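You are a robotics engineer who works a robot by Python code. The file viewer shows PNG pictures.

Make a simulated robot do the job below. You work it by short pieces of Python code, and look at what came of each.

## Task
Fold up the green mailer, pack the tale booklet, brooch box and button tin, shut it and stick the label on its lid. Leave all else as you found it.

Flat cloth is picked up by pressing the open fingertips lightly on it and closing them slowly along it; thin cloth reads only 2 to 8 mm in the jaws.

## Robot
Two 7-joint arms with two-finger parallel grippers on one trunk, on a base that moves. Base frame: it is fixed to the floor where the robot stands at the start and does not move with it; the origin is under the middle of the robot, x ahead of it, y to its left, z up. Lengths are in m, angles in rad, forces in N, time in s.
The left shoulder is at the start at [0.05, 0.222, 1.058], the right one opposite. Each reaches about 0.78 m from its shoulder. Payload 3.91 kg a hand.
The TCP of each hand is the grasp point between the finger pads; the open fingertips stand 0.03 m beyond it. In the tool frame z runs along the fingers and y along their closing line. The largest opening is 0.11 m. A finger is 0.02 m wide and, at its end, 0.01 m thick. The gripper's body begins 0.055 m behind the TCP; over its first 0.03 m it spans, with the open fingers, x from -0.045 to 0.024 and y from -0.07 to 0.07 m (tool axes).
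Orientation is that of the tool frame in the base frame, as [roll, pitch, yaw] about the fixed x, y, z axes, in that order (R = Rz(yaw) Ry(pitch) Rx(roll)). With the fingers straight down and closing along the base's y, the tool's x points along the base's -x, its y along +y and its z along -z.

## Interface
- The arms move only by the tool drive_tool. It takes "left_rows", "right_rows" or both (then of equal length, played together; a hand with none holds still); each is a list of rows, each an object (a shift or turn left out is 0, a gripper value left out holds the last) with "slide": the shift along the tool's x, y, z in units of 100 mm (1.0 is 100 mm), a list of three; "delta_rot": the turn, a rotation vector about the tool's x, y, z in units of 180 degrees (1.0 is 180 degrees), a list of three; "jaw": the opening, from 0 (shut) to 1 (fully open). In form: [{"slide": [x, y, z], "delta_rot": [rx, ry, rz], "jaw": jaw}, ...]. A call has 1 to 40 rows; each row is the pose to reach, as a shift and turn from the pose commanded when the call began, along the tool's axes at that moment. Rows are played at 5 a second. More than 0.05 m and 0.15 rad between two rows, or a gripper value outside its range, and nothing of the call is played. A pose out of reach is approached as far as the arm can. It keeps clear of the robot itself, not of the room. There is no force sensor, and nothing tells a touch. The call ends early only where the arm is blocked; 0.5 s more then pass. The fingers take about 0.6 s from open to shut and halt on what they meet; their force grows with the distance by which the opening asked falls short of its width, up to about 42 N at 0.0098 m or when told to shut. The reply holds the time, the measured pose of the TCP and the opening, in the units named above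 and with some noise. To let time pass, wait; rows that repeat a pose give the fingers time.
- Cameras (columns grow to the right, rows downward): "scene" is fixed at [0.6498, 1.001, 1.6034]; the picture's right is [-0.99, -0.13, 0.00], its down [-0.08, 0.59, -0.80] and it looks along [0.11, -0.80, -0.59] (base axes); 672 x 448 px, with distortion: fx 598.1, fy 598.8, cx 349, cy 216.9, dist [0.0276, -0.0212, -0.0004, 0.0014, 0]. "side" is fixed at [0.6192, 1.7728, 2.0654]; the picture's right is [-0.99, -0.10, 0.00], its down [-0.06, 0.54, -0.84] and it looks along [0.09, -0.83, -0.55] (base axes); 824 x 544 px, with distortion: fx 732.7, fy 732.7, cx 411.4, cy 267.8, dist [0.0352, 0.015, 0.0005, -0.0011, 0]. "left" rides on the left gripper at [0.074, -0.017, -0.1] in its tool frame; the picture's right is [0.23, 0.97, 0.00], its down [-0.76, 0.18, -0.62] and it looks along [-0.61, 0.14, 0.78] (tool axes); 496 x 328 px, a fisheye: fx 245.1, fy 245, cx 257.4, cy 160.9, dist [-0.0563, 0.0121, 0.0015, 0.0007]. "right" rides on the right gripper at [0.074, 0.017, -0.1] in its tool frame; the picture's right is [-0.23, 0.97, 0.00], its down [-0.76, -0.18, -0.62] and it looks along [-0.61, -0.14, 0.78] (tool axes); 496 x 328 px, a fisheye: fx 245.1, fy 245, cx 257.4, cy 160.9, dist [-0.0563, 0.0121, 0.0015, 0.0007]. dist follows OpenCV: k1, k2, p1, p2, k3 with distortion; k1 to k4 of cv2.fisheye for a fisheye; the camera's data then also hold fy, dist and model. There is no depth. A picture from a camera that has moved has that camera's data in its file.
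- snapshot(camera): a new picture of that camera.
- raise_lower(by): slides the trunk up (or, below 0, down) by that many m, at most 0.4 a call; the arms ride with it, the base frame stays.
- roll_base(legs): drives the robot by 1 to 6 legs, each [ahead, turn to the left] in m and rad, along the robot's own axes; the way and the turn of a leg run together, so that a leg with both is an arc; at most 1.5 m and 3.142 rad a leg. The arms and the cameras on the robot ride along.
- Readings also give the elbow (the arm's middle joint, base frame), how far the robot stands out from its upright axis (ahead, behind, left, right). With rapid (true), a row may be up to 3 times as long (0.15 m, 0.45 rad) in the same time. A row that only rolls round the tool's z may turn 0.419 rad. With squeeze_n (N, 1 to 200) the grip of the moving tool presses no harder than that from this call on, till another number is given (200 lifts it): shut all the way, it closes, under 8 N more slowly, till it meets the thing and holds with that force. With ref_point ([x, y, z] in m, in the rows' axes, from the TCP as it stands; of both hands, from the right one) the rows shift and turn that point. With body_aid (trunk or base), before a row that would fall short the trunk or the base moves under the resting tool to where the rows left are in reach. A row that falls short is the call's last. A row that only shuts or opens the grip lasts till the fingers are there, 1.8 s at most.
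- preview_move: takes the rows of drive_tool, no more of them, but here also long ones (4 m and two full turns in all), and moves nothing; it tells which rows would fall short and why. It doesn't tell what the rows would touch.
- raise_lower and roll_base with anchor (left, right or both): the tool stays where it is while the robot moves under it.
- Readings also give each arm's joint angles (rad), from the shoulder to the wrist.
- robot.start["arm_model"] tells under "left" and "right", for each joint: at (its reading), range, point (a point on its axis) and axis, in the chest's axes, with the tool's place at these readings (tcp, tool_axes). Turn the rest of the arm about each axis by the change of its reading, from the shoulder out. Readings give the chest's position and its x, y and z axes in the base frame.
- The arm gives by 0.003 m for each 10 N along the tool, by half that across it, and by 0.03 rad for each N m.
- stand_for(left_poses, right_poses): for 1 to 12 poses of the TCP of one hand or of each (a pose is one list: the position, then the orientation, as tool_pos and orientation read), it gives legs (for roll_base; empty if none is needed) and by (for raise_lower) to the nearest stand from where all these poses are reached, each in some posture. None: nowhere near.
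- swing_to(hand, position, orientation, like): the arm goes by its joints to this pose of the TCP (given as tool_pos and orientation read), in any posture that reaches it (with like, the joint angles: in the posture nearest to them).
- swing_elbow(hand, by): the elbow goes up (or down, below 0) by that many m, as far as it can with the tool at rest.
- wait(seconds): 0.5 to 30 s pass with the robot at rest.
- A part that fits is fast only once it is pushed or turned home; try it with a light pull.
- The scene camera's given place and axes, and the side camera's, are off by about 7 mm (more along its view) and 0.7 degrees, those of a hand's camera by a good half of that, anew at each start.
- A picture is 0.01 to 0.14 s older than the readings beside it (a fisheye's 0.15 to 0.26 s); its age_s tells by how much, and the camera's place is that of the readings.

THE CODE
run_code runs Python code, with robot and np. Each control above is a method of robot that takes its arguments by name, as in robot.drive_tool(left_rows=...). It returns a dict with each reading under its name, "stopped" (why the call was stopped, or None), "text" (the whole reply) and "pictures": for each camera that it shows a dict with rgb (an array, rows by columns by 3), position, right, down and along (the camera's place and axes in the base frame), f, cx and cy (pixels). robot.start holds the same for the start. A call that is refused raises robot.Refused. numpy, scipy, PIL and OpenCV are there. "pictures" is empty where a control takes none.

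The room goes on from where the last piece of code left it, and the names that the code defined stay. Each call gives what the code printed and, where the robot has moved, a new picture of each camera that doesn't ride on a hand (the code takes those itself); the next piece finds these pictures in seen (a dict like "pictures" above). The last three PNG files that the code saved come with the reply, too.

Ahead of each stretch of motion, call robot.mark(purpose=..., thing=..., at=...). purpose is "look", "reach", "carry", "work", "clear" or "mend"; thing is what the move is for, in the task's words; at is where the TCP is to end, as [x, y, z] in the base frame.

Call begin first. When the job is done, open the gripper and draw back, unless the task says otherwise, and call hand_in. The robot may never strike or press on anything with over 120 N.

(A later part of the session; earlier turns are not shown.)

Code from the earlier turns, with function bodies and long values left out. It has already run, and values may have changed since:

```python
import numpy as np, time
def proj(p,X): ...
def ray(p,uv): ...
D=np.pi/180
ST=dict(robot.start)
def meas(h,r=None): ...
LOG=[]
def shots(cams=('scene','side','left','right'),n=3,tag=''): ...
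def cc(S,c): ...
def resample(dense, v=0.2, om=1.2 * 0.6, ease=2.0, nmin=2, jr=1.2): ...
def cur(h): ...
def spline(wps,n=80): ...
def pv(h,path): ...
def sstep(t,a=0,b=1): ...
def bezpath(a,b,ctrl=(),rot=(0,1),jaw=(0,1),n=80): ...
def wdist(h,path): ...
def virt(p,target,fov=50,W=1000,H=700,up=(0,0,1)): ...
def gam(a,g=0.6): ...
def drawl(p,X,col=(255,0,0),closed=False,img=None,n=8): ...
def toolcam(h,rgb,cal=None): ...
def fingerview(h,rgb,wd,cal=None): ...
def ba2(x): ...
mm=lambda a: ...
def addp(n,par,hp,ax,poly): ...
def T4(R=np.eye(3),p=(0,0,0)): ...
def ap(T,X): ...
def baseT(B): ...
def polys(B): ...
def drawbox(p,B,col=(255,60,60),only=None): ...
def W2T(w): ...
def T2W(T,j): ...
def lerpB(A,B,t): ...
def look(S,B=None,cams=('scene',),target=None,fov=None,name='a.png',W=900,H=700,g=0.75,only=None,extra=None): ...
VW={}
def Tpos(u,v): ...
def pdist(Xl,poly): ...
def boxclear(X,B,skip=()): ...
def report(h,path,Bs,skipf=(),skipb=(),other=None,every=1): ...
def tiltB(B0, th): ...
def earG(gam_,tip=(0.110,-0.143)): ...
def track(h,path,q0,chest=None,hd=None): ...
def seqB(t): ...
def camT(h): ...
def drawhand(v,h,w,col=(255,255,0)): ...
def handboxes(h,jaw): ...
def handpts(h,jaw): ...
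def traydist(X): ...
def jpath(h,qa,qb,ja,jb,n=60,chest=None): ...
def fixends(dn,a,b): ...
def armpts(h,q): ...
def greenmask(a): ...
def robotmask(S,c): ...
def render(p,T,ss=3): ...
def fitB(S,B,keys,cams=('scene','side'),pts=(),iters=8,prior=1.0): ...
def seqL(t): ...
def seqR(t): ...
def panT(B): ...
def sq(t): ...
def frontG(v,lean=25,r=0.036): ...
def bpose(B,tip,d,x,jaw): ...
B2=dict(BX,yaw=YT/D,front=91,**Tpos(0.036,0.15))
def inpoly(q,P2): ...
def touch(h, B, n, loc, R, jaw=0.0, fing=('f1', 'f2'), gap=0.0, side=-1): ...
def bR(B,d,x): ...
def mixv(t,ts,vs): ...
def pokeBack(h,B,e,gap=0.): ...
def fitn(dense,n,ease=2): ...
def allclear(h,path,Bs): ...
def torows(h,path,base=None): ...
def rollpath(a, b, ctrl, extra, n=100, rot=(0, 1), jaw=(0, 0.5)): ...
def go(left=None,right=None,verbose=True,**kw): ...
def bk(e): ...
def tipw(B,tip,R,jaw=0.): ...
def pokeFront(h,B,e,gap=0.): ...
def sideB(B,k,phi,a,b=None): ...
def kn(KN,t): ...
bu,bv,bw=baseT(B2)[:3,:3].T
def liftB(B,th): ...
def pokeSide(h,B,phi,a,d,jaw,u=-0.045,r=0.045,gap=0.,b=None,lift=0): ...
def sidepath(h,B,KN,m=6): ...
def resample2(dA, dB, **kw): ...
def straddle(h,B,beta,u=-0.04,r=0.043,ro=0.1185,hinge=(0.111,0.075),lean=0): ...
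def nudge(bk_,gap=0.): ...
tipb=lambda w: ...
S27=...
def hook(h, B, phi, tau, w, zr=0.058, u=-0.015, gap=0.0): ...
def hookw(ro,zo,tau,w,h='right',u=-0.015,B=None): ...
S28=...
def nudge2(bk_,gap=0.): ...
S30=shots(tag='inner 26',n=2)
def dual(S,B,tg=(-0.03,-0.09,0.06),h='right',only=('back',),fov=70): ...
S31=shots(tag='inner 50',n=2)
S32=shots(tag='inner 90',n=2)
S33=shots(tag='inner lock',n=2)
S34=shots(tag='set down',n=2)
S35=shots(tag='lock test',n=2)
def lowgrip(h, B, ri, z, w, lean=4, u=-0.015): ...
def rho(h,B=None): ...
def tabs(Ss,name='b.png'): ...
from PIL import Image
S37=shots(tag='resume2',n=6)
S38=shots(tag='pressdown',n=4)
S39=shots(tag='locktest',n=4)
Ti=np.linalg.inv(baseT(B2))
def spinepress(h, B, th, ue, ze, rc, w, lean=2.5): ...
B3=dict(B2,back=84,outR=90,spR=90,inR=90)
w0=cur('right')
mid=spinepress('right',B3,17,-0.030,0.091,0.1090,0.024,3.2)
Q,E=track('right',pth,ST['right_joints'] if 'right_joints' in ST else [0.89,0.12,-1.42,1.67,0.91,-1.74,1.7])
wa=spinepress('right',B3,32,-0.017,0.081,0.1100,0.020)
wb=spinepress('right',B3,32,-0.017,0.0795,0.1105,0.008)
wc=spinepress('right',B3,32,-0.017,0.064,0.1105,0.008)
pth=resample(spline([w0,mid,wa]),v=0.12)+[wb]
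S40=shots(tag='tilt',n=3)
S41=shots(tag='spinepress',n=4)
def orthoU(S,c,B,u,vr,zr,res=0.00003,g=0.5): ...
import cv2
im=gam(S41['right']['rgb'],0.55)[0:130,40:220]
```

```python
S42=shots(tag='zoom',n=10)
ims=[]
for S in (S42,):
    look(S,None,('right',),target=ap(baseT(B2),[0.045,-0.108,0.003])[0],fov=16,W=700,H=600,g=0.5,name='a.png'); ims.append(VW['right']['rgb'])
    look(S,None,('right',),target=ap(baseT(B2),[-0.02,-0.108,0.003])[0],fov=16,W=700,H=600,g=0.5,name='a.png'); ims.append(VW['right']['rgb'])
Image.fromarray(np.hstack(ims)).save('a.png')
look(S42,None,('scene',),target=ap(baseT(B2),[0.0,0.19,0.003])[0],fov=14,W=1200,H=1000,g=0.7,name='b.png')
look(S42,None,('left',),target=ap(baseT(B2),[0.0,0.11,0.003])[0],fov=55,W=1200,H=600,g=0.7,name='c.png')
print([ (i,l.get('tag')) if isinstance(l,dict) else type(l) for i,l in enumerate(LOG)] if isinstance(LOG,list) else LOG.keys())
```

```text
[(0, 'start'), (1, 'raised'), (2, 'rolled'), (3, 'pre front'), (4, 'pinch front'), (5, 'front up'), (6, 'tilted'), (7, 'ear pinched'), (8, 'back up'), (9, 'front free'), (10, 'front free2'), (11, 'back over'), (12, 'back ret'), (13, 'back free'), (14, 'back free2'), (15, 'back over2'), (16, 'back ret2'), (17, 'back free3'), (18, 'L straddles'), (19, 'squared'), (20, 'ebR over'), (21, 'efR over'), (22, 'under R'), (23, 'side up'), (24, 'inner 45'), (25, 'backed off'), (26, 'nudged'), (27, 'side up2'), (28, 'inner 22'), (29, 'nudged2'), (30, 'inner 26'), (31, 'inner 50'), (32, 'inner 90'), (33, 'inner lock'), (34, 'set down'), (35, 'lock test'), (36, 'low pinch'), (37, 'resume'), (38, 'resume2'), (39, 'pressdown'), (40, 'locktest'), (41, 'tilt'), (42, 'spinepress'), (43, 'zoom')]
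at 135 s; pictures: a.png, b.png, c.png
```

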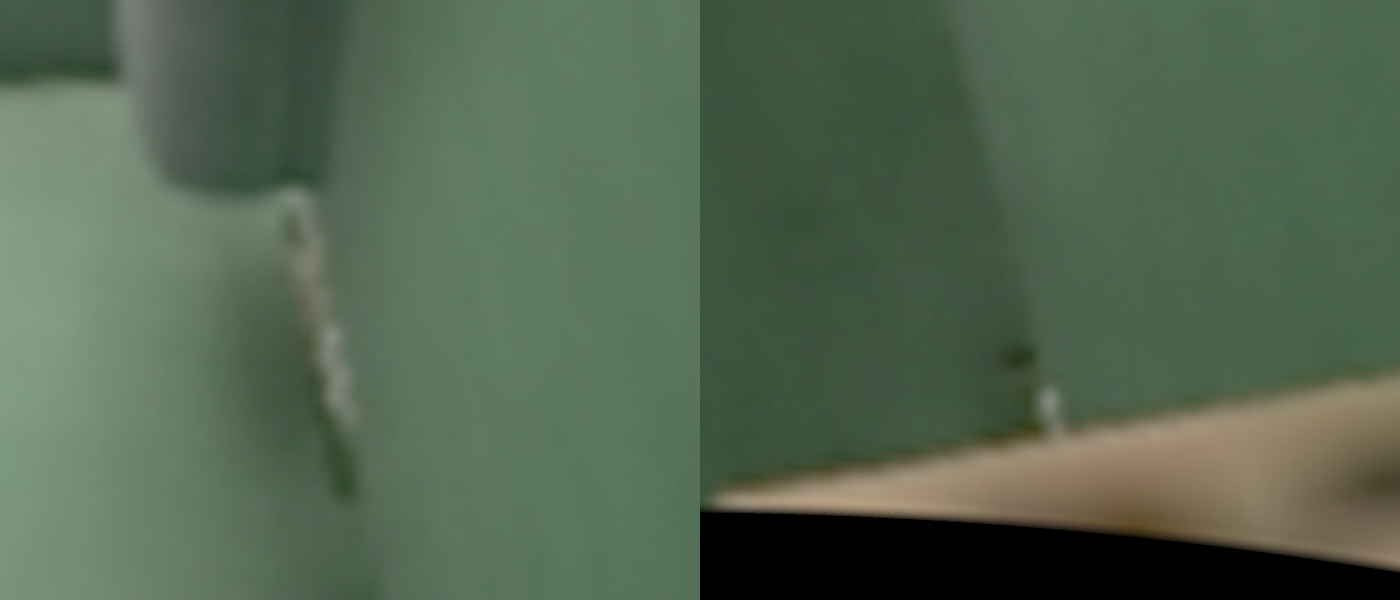

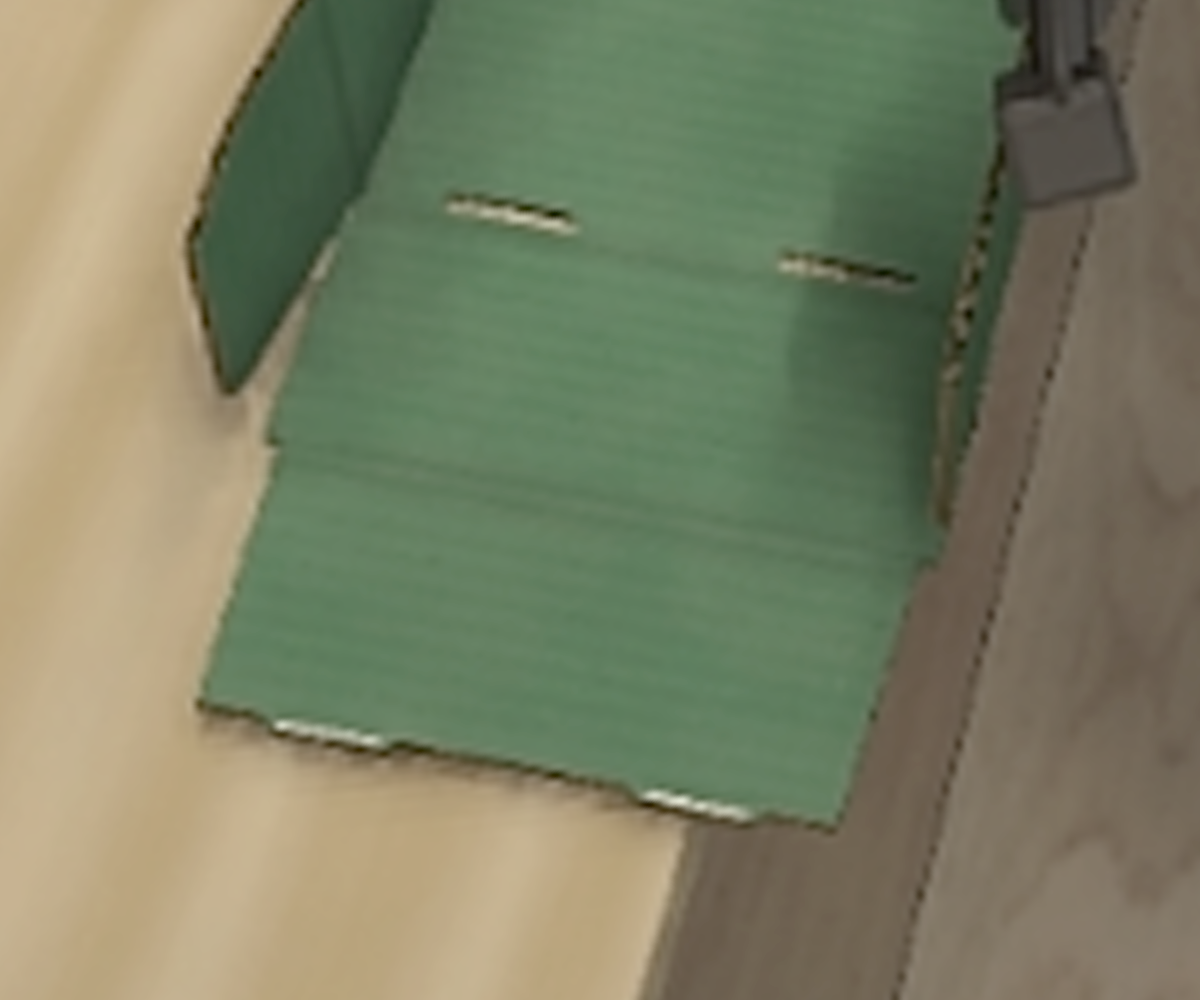

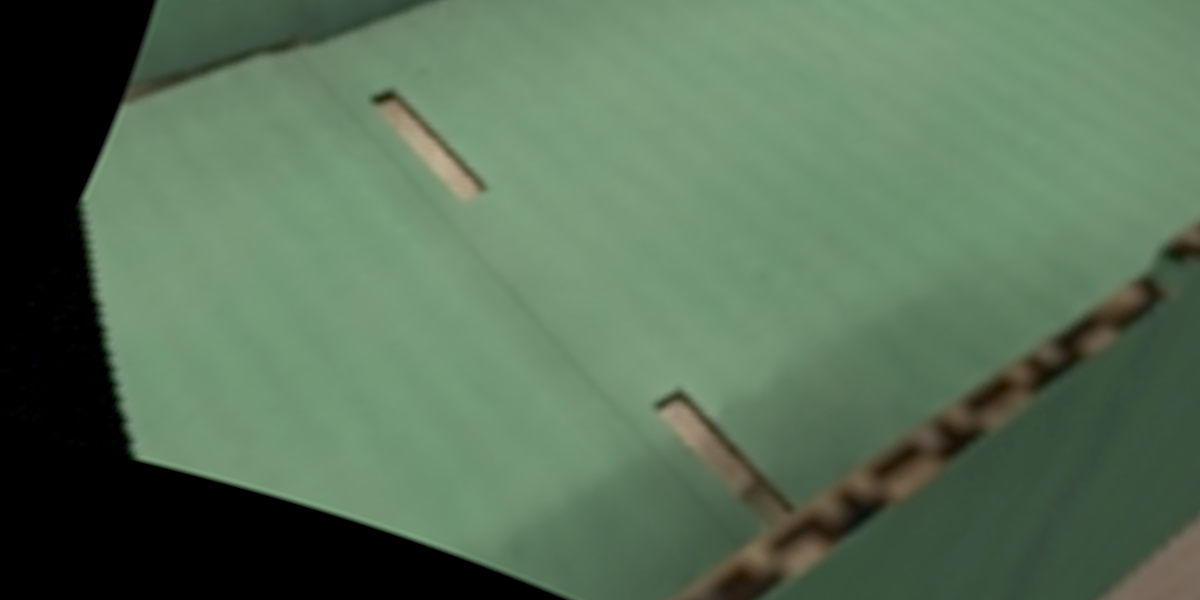

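```python
def orthoB(S,c,B,z,ur,vr,res=0.0001,g=0.55,grid=0.005):
    p=cc(S,c); us=np.arange(ur[1],ur[0],-res); vs=np.arange(vr[0],vr[1],res)
    U,V=np.meshgrid(us,vs); X=ap(baseT(B),np.c_[U.ravel(),V.ravel(),np.full(U.size,z)])
    uv=proj(p,X).astype(np.float32).reshape(U.shape+(2,))
    im=gam(cv2.remap(p['rgb'],uv[...,0],uv[...,1],cv2.INTER_CUBIC),g).copy()
    for k in np.arange(np.ceil(vr[0]/grid),vr[1]/grid):
        y=int((k*grid-vr[0])/res); cv2.line(im,(0,y),(25,y),(255,255,0),1); cv2.line(im,(im.shape[1]-25,y),(im.shape[1],y),(255,255,0),1); cv2.putText(im,'%d'%round(k*grid*1e3),(27,y+4),0,0.4,(255,255,255),1)
    for k in np.arange(np.ceil(ur[0]*100),ur[1]*100):
        x=int((ur[1]-k/100)/res); cv2.line(im,(x,0),(x,12),(255,255,0),1); cv2.putText(im,'%d'%(k*10),(x+2,22),0,0.4,(255,255,255),1)
    return im
Ss=[S33,S34,S35,S37,S38,S39,S40,S42]
rows=[]
for S in Ss:
    rows.append(np.hstack([orthoB(S,'left',B2,0.0013,(0.010,0.085),(-0.125,-0.090),0.00015),orthoB(S,'scene',B2,0.0013,(0.010,0.085),(-0.125,-0.090),0.00015),orthoB(S,'right',B2,0.0013,(-0.07,0.07),(-0.125,-0.090),0.00015)]))
Image.fromarray(np.vstack(rows[:4])).save('a.png'); Image.fromarray(np.vstack(rows[4:])).save('b.png')
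Image.fromarray(orthoB(S42,'left',B2,0.0013,(-0.07,0.08),(0.095,0.13),0.0001)).save('c.png')
print(ap(Ti,cc(S42,'left')['position']),ap(Ti,cc(S42,'right')['position']),ap(Ti,cc(S38,'right')['position']))
```

```text
[[-0.09096705  0.173373    0.12455573]] [[-0.08265194 -0.09436365  0.09230766]] [[-0.08631572 -0.08972698  0.14143858]]
at 135 s; pictures: a.png, b.png, c.png
```

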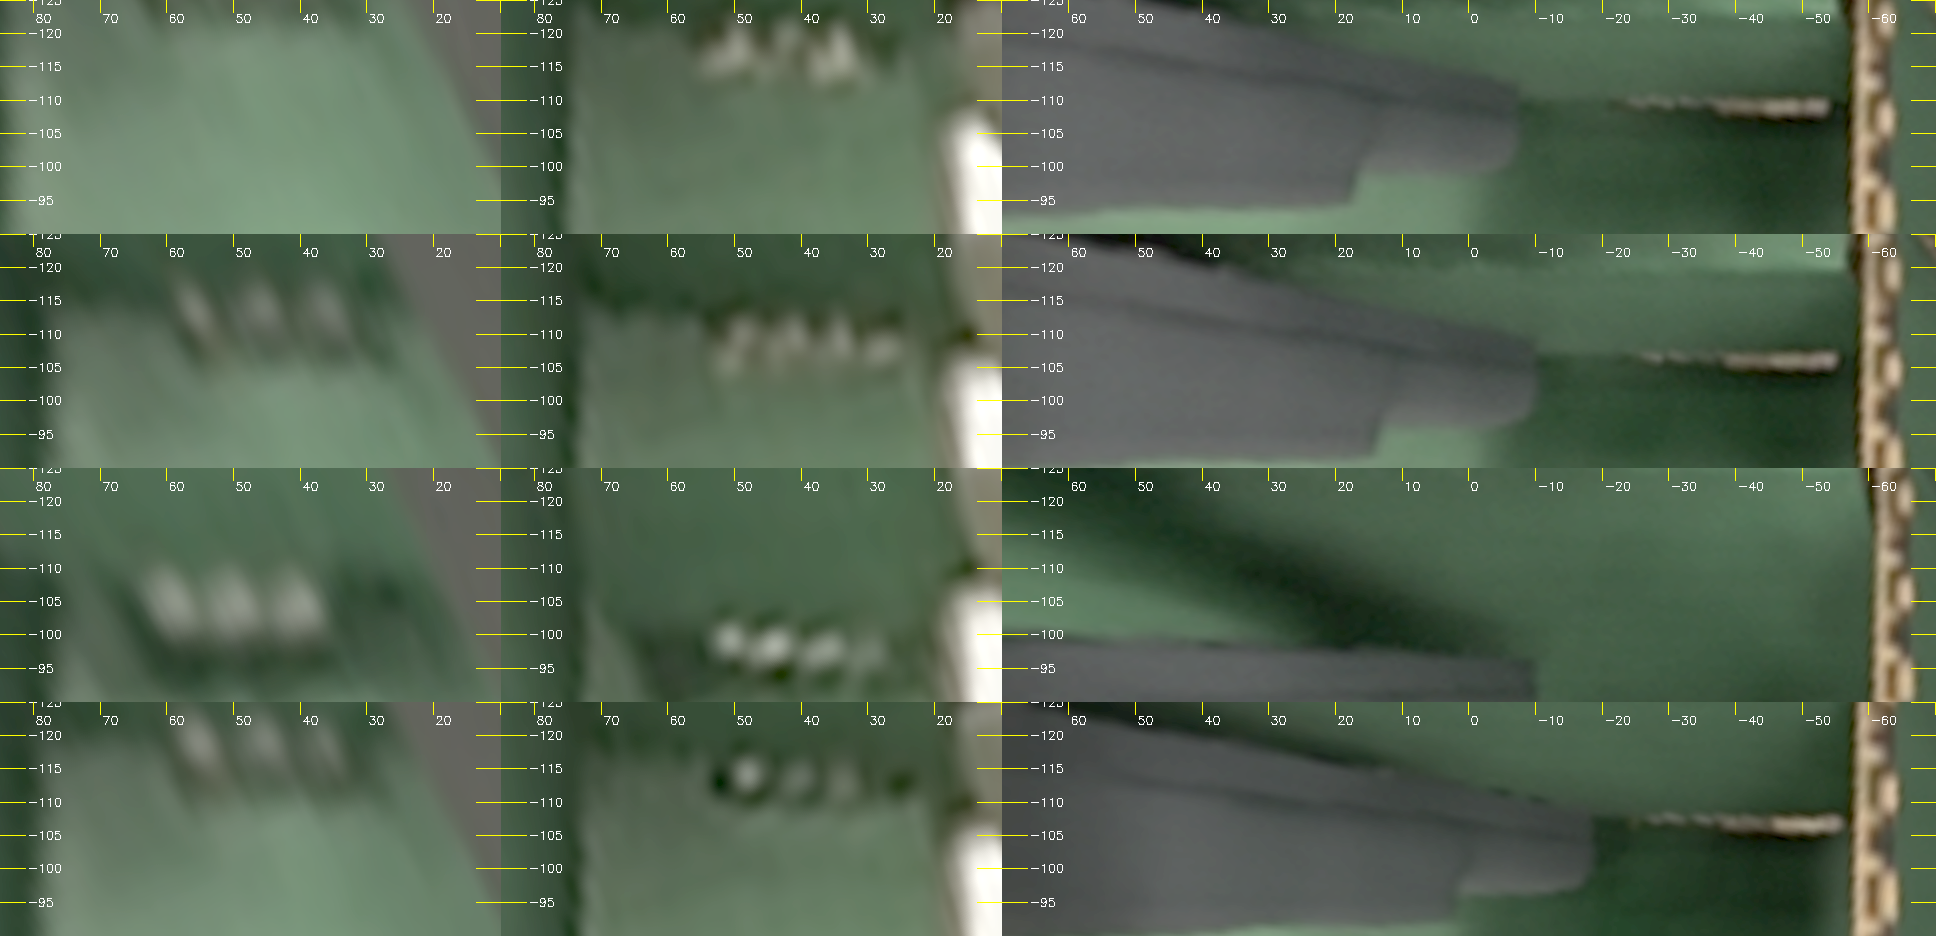

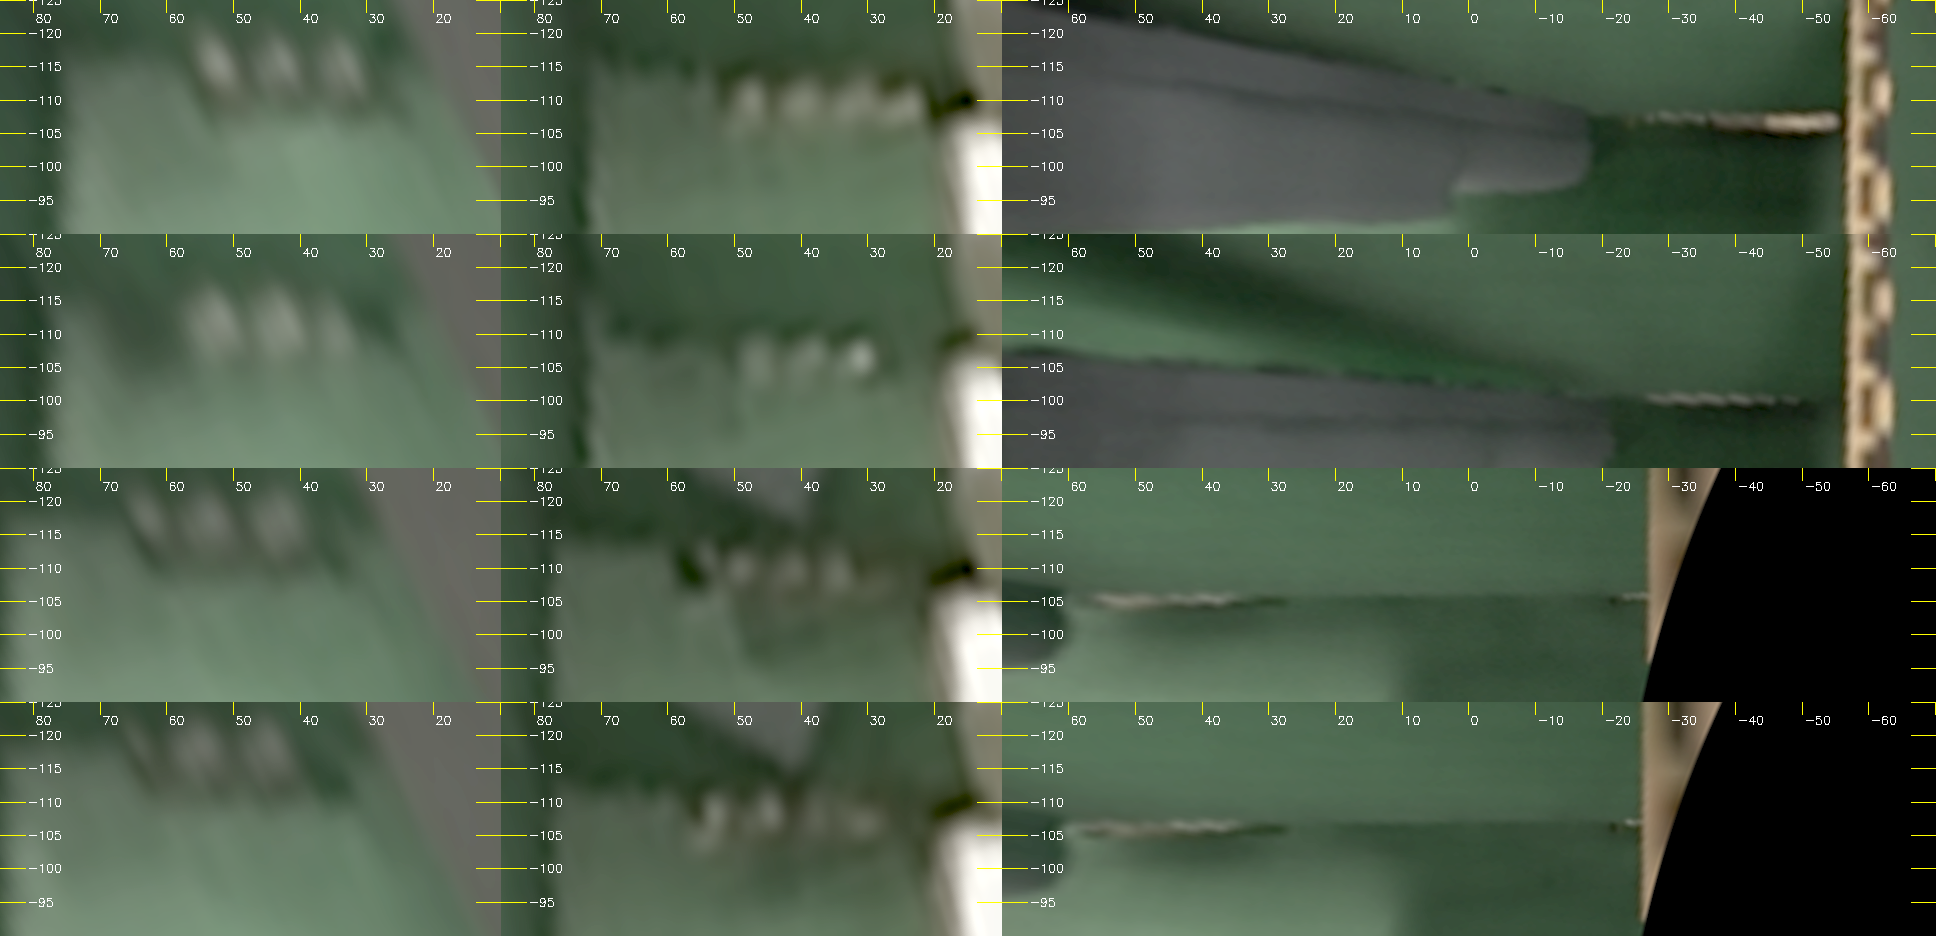

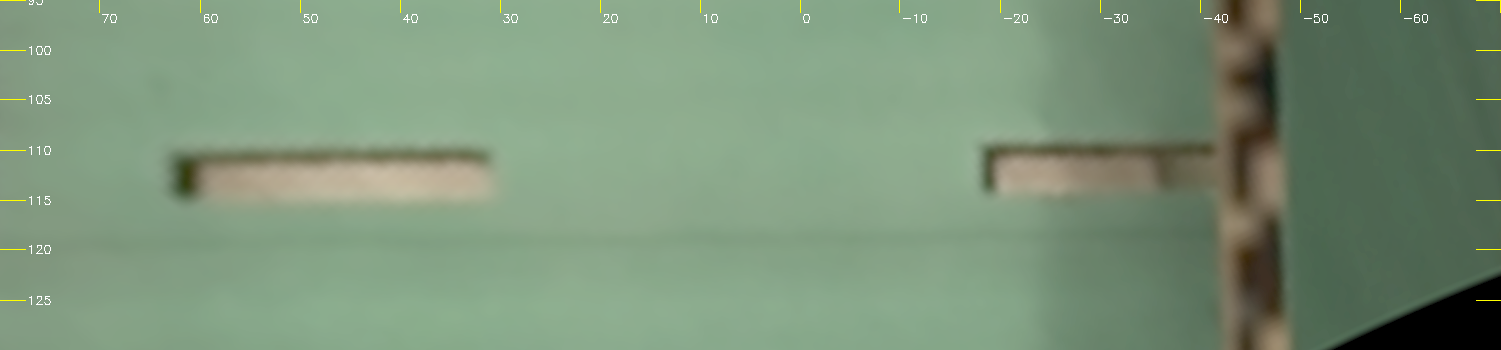

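```python
p=cc(S42,'right'); P,R=meas('right',S42['st'])
tg=P+R@np.array([0.018,0,-0.047])
v=virt(p,tg,36,1300,900,up=(0,0,1)); v['rgb']=gam(v['rgb'],0.42); raw=v['rgb'].copy()
Image.fromarray(raw).save('a.png')
drawl(v,np.array([P+R@np.array([0.024,y,-0.055]) for y in (-0.06,0.06)]),(255,0,0))
for y in (-0.0042,0.0042):
    drawl(v,np.array([P+R@np.array([0.010,y,z]) for z in (-0.055,0.03)]),(255,255,0))
for z in (0.074,0.077,0.080):
    drawl(v,ap(baseT(B2),[[-0.067,-0.108,z],[0.074,-0.107,z]]),(0,255,255))
Image.fromarray(v['rgb']).save('b.png')
im=gam(S42['right']['rgb'],0.42)[150:250,170:330]; Image.fromarray(im).resize((1440,900),Image.BICUBIC).save('c.png')
```

```text
at 135 s; pictures: a.png, b.png, c.png
```

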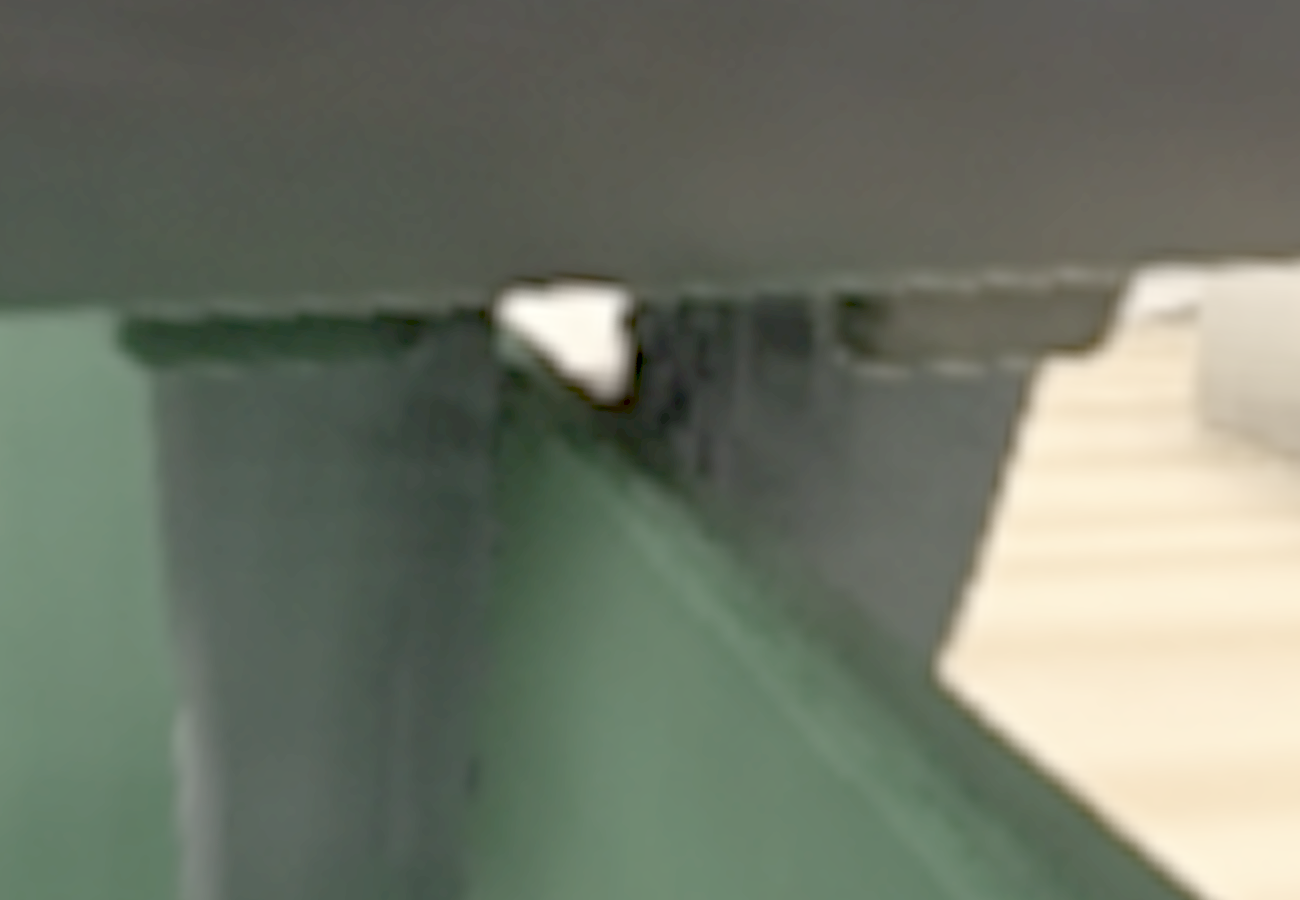

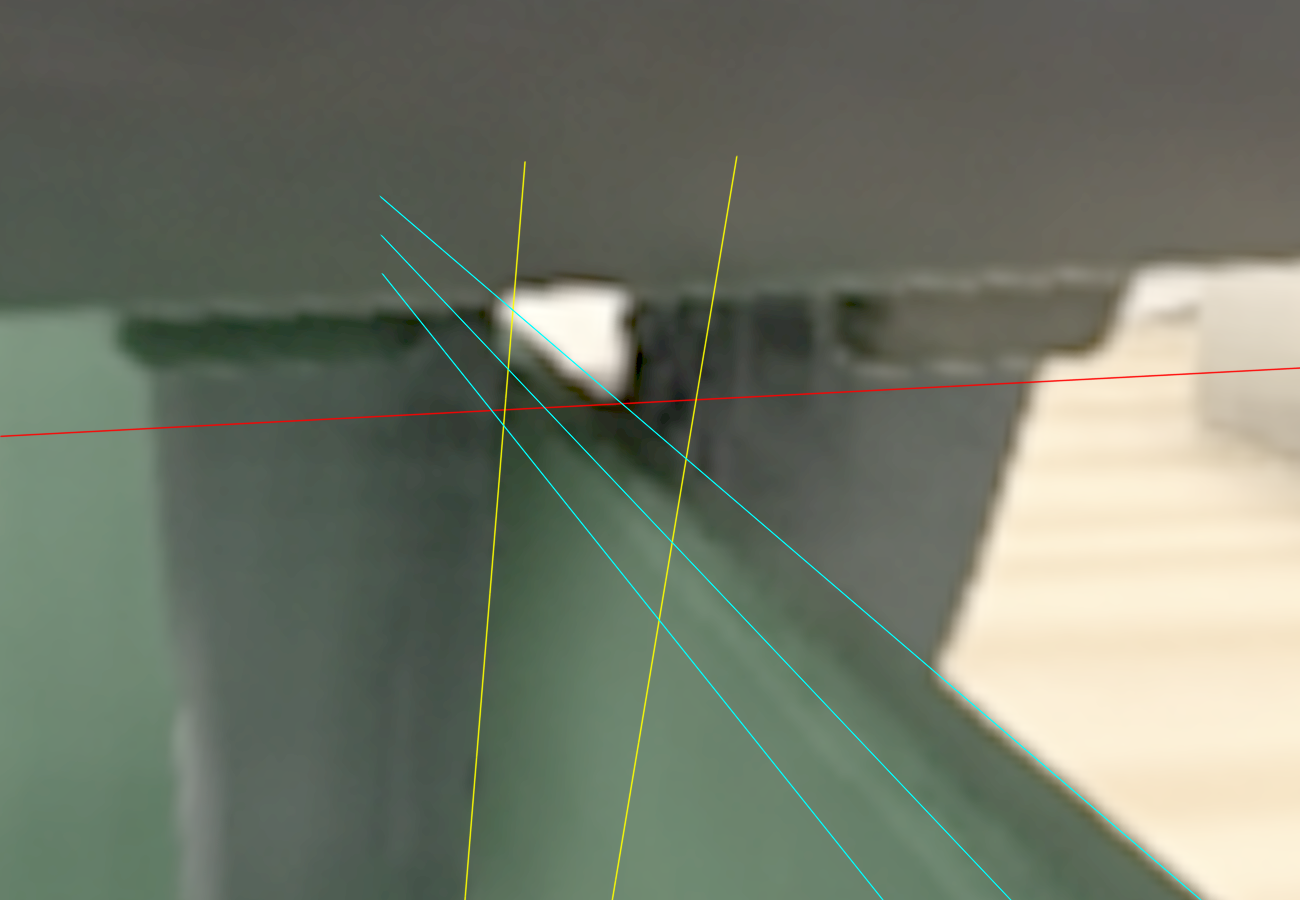

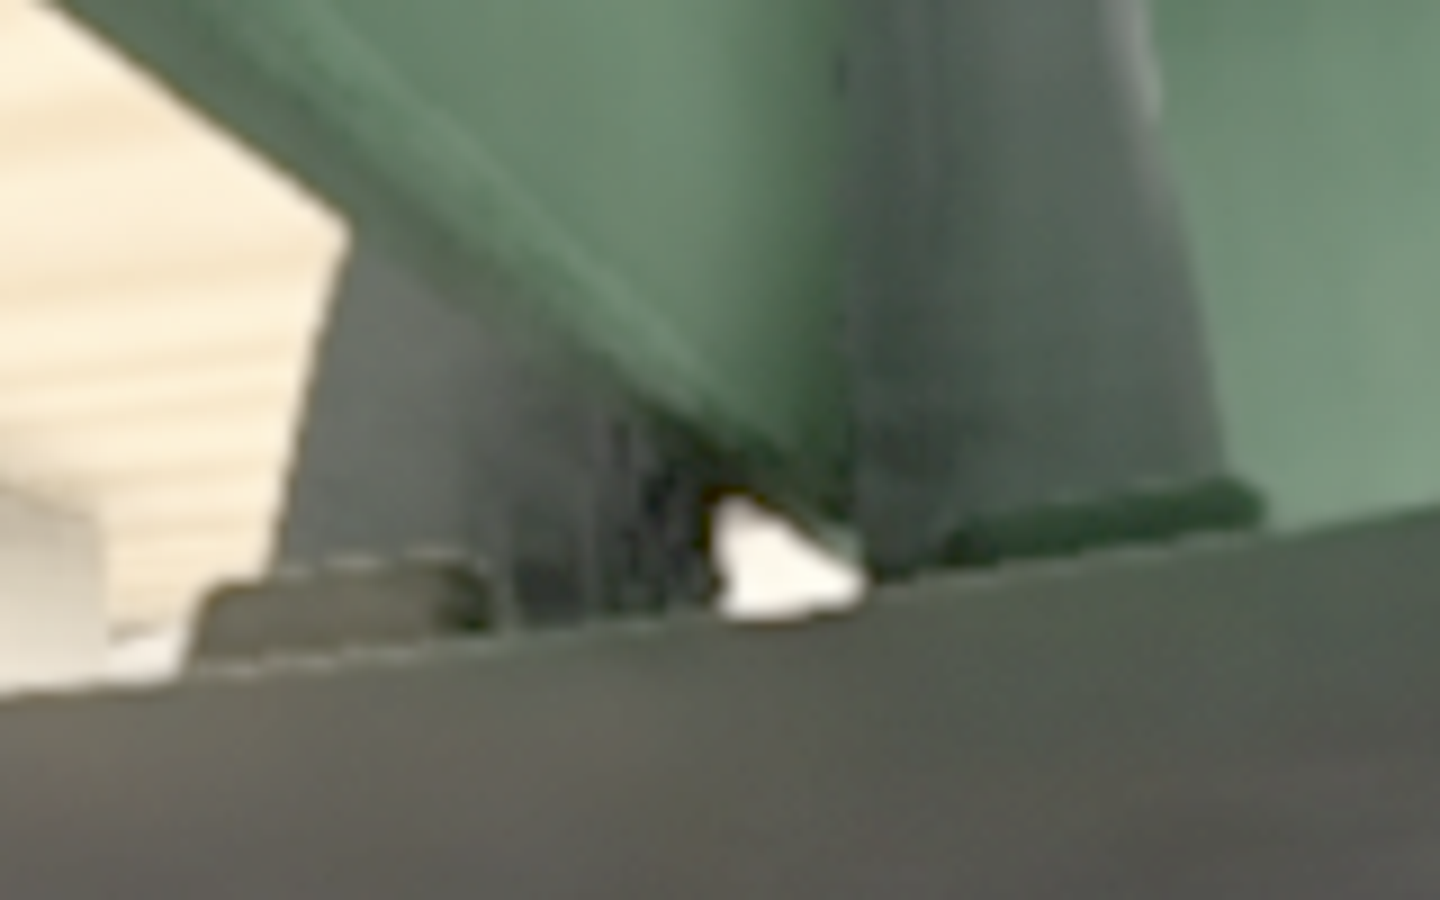

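```python
rows=[]
Ss=[S27,S28,S30,S31,S32,S33,S34,S35,S37,S39]
for S in Ss:
    print(S.get('tag'),ap(Ti,cc(S,'right')['position']).round(3),S['st']['right_grip_width'])
ims=[cv2.resize(gam(S['right']['rgb'],0.55)[0:200,120:400],(560,400),interpolation=cv2.INTER_CUBIC) for S in Ss]
Image.fromarray(np.vstack([np.hstack(ims[0:3]),np.hstack(ims[3:6])])).save('a.png')
Image.fromarray(np.vstack([np.hstack(ims[6:8]),np.hstack(ims[8:10])])).save('b.png')
```

```text
side up2 [[-0.086 -0.078  0.222]] 0.0505
inner 22 [[-0.087 -0.076  0.195]] 0.0691
inner 26 [[-0.087 -0.077  0.186]] 0.0468
inner 50 [[-0.088 -0.082  0.171]] 0.035
inner 90 [[-0.088 -0.094  0.161]] 0.0231
inner lock [[-0.088 -0.093  0.164]] 0.0083
set down [[-0.087 -0.093  0.16 ]] 0.0083
lock test [[-0.087 -0.094  0.161]] 0.0285
resume2 [[-0.087 -0.089  0.142]] 0.0104
locktest [[-0.087 -0.086  0.137]] 0.0239
at 135 s; pictures: a.png, b.png
```

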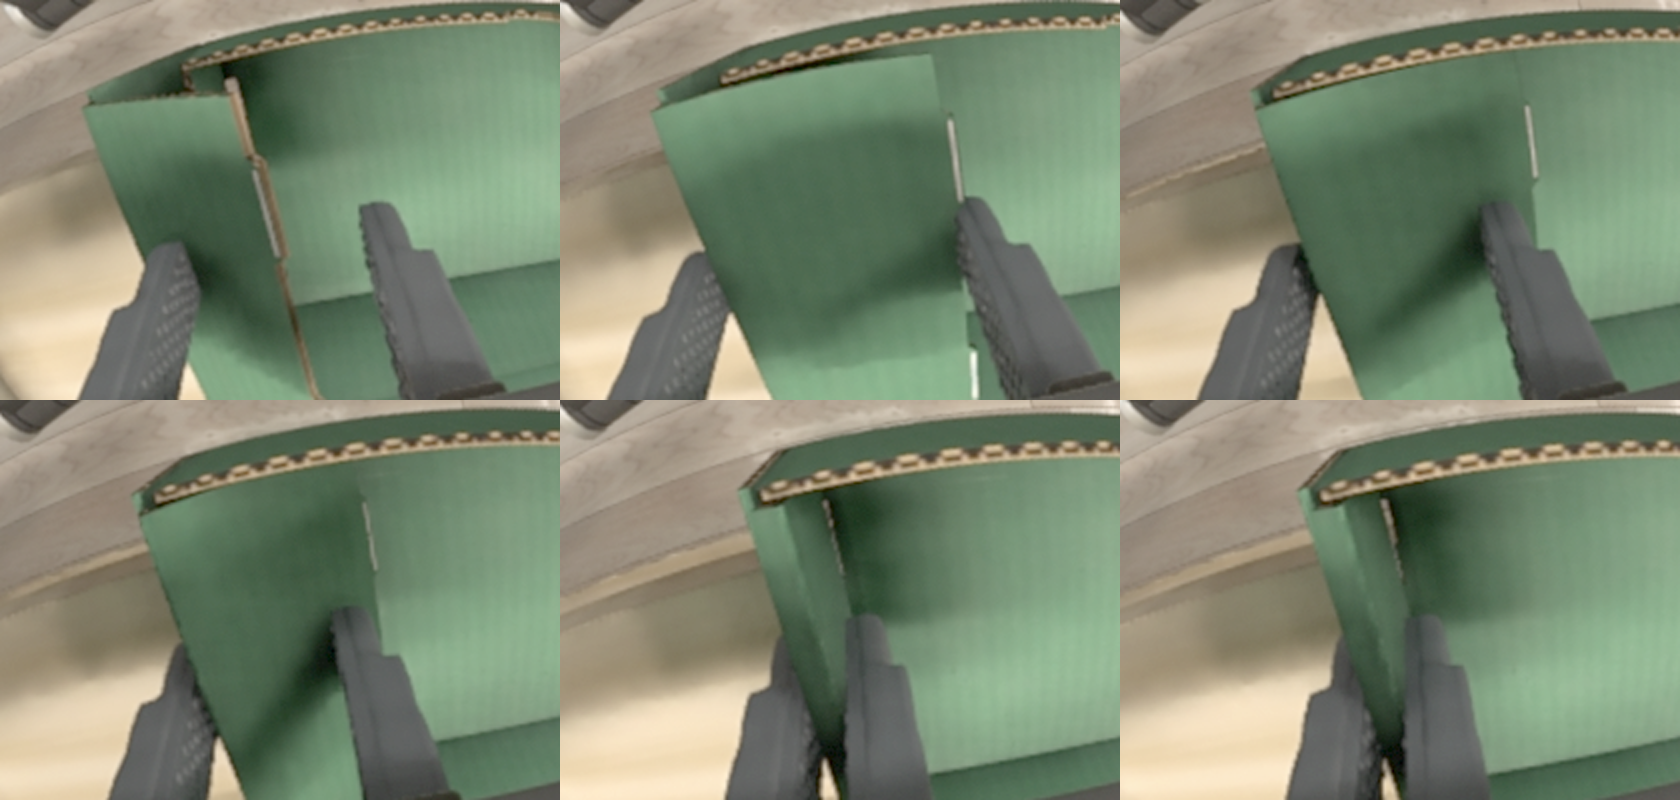

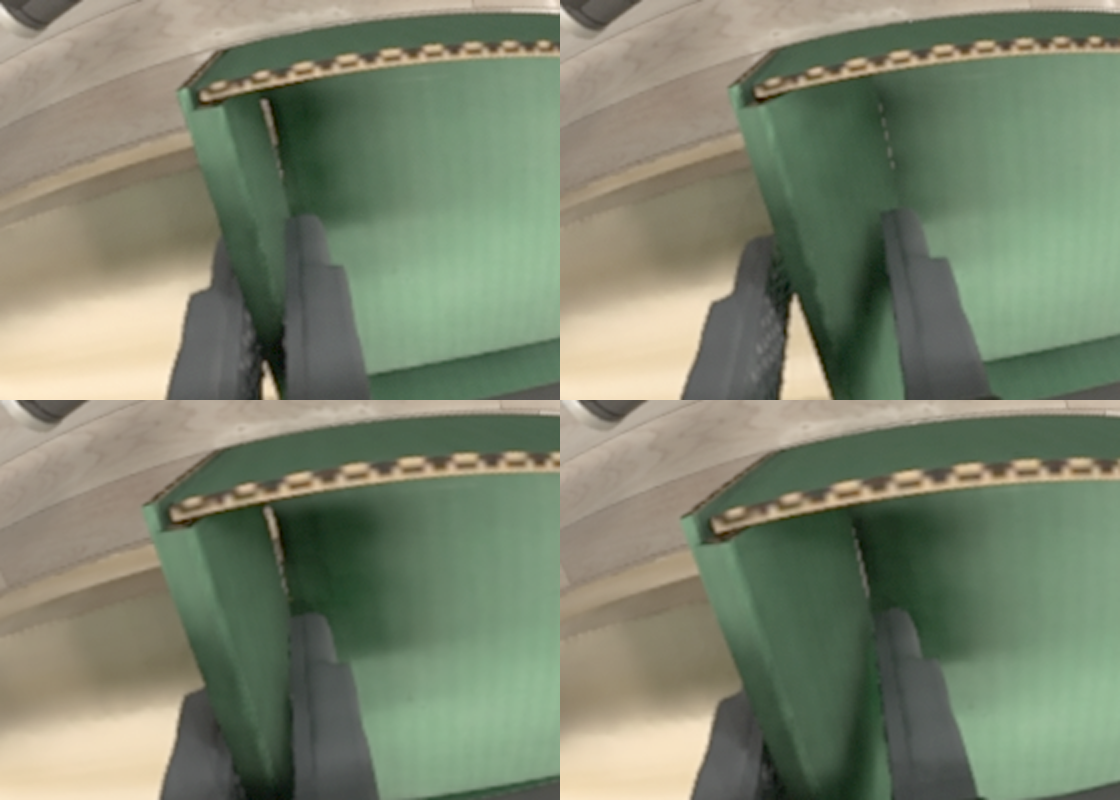

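```python
def zoomat(S,c,uv,fov,W=800,H=900,g=0.7):
    p=cc(S,c); r_=ray(p,np.array(uv,float)); d=r_[1] if isinstance(r_,tuple) else r_
    d=np.array(d).reshape(-1)[:3]
    v=virt(p,p['position']+d*0.1,fov,W,H,up=-np.array(p['down'])); return gam(v['rgb'],g)
a=zoomat(S27,'right',(120+268/2,205/2),16); b=zoomat(S28,'right',(120+(955-560)/2,160/2),16)
Image.fromarray(np.hstack([a,b])).save('a.png')
ims=[]
for i in (22,23,24,25,26):
    S=LOG[i]; ims.append(gam(S['right']['rgb'],0.7))
ims.append(gam(LOG[29]['right']['rgb'],0.7))
Image.fromarray(np.vstack([np.hstack(ims[:3]),np.hstack(ims[3:])])).save('b.png')
```

```text
at 135 s; pictures: a.png, b.png
```

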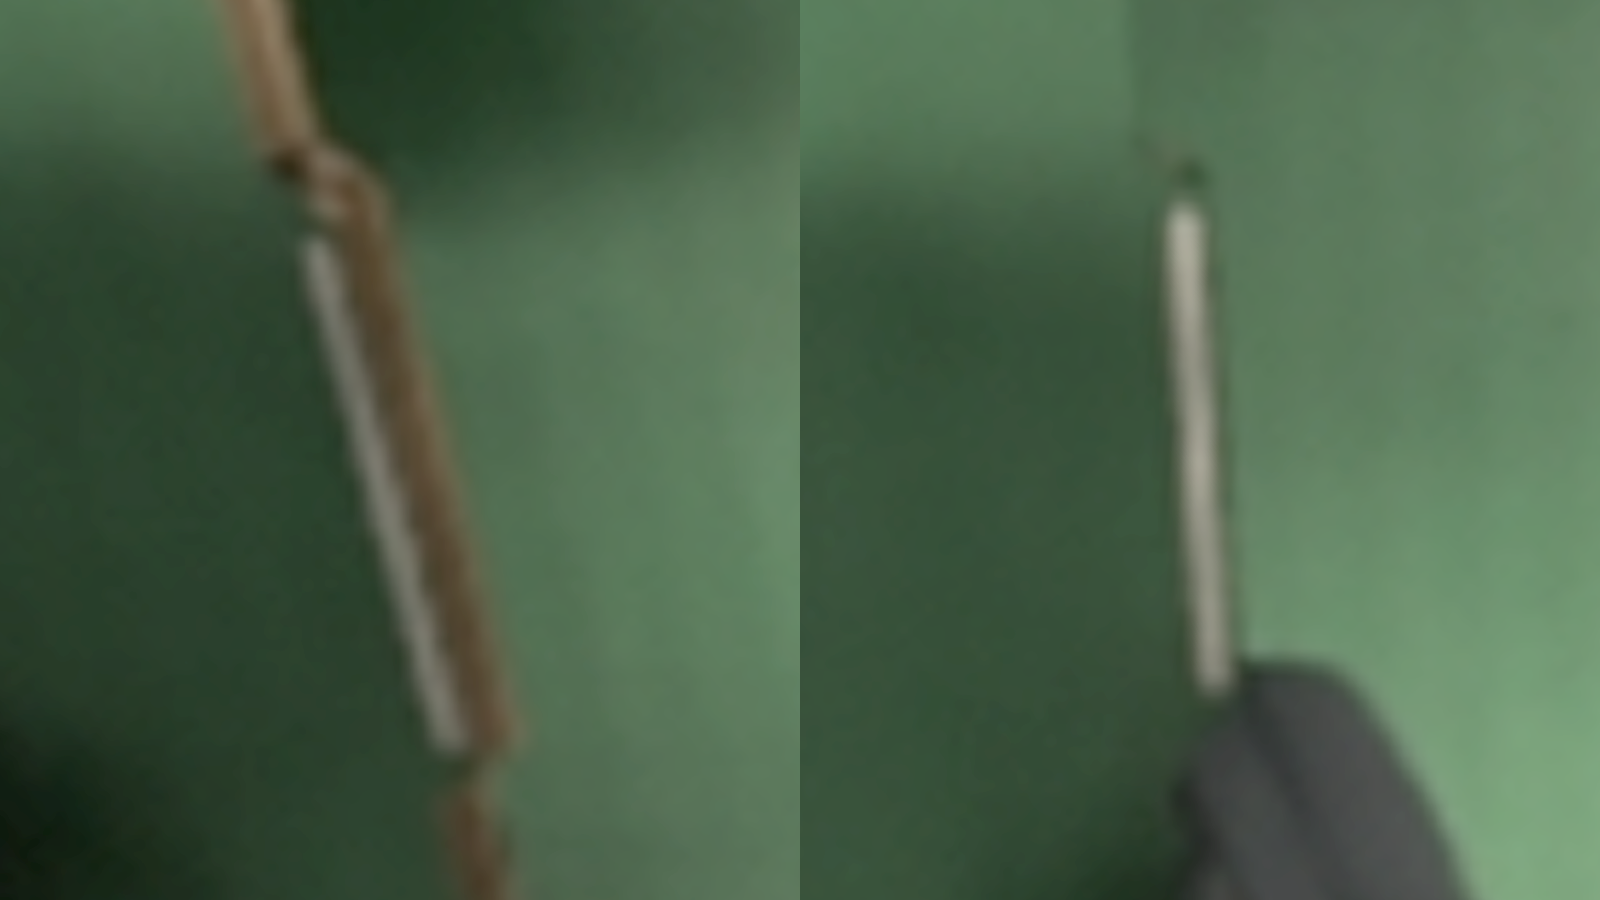

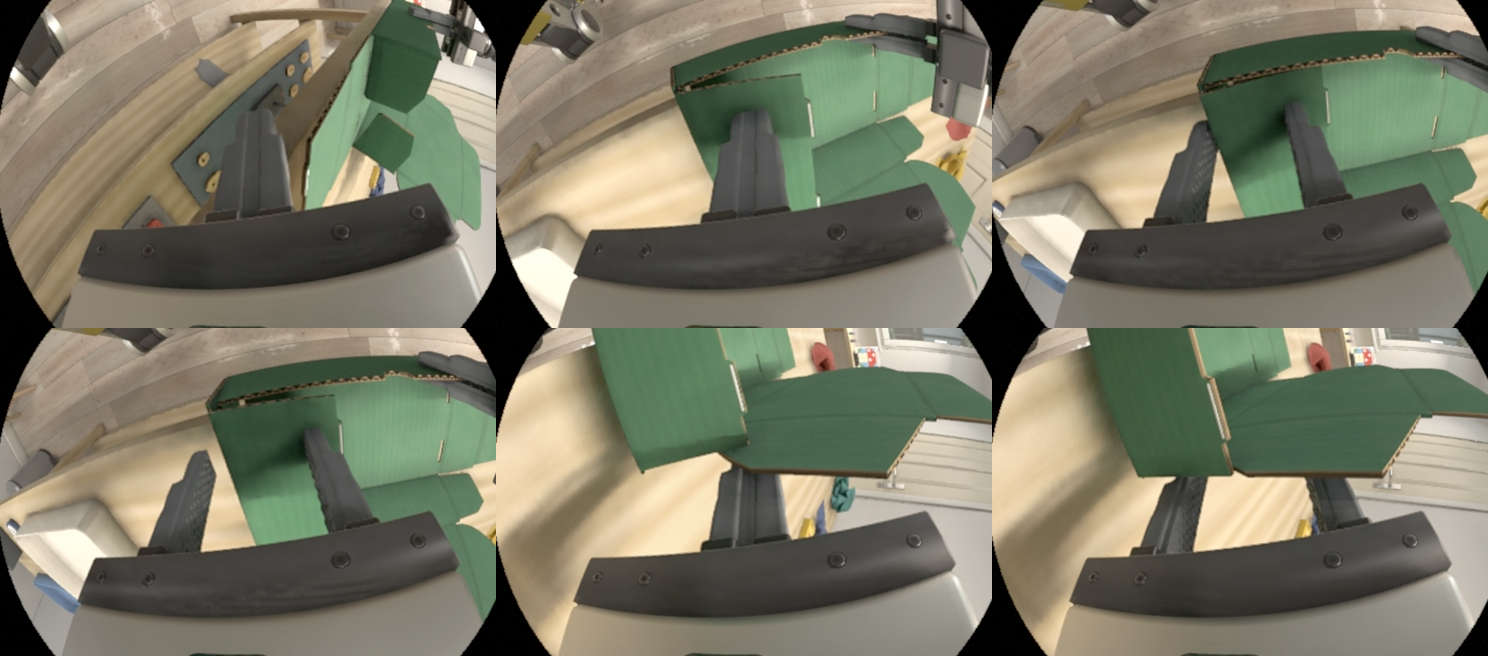

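```python
w0=cur('right'); w1=(w0[0]-bv*0.0015+np.array([0,0,0.002]),w0[1],0.0115/0.11)
robot.mark(purpose='mend',thing='green mailer: press the right wall spine so that its tabs enter the slots',at=[float(x) for x in w1[0]])
r=go(right=[w1])
S43=shots(tag='ease jaw',n=5)
def rep(S):
    p,R=meas('right',S['st']); print('tip',(ap(Ti,p+0.03*R[:,2])*1e3).round(1),'edge',(ap(Ti,p+R@np.array([0.024,0,-0.055]))*1e3).round(1),'grip',S['st']['right_grip_width'])
rep(S42);rep(S43)
Image.fromarray(np.hstack([orthoU(S,'right',B2,-0.069,(0.098,0.122),(0.058,0.086),0.00004) for S in (S42,S43)])).save('a.png')
rows=[]
for S in (S42,S43):
    rows.append(np.hstack([orthoB(S,'left',B2,0.0013,(0.010,0.085),(-0.125,-0.090),0.00015),orthoB(S,'scene',B2,0.0013,(0.010,0.085),(-0.125,-0.090),0.00015),orthoB(S,'right',B2,0.0013,(-0.03,0.07),(-0.125,-0.090),0.00015)]))
Image.fromarray(np.vstack(rows)).save('b.png')
```

```text
left [0.5632 0.2105 0.8435] err mm [ 0.4 -2.6 -0.8] deg [-0.2 -0.5  0.2] grip 0.0029 q [ 1.47  1.18 -2.07  2.08  1.66 -0.82 -1.06]
right [0.6233 0.0222 0.8207] err mm [-2.3  2.1  7.1] deg [0.9 0.3 0.3] grip 0.012 q [ 0.97  0.12 -1.68  1.76  0.44 -1.72  1.87]
t 136.0 base [0.2582, 0.0018, -0.005] chest [0.252, -0.0008, 1.1792] stopped None
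tip [[  46.9 -110.3   20.5]] edge [[ -18.1 -110.5   80.2]] grip 0.0083
tip [[  45.4 -112.6   13.6]] edge [[ -19.4 -111.3   73.6]] grip 0.012
at 136 s; pictures: scene, side, a.png, b.png
```

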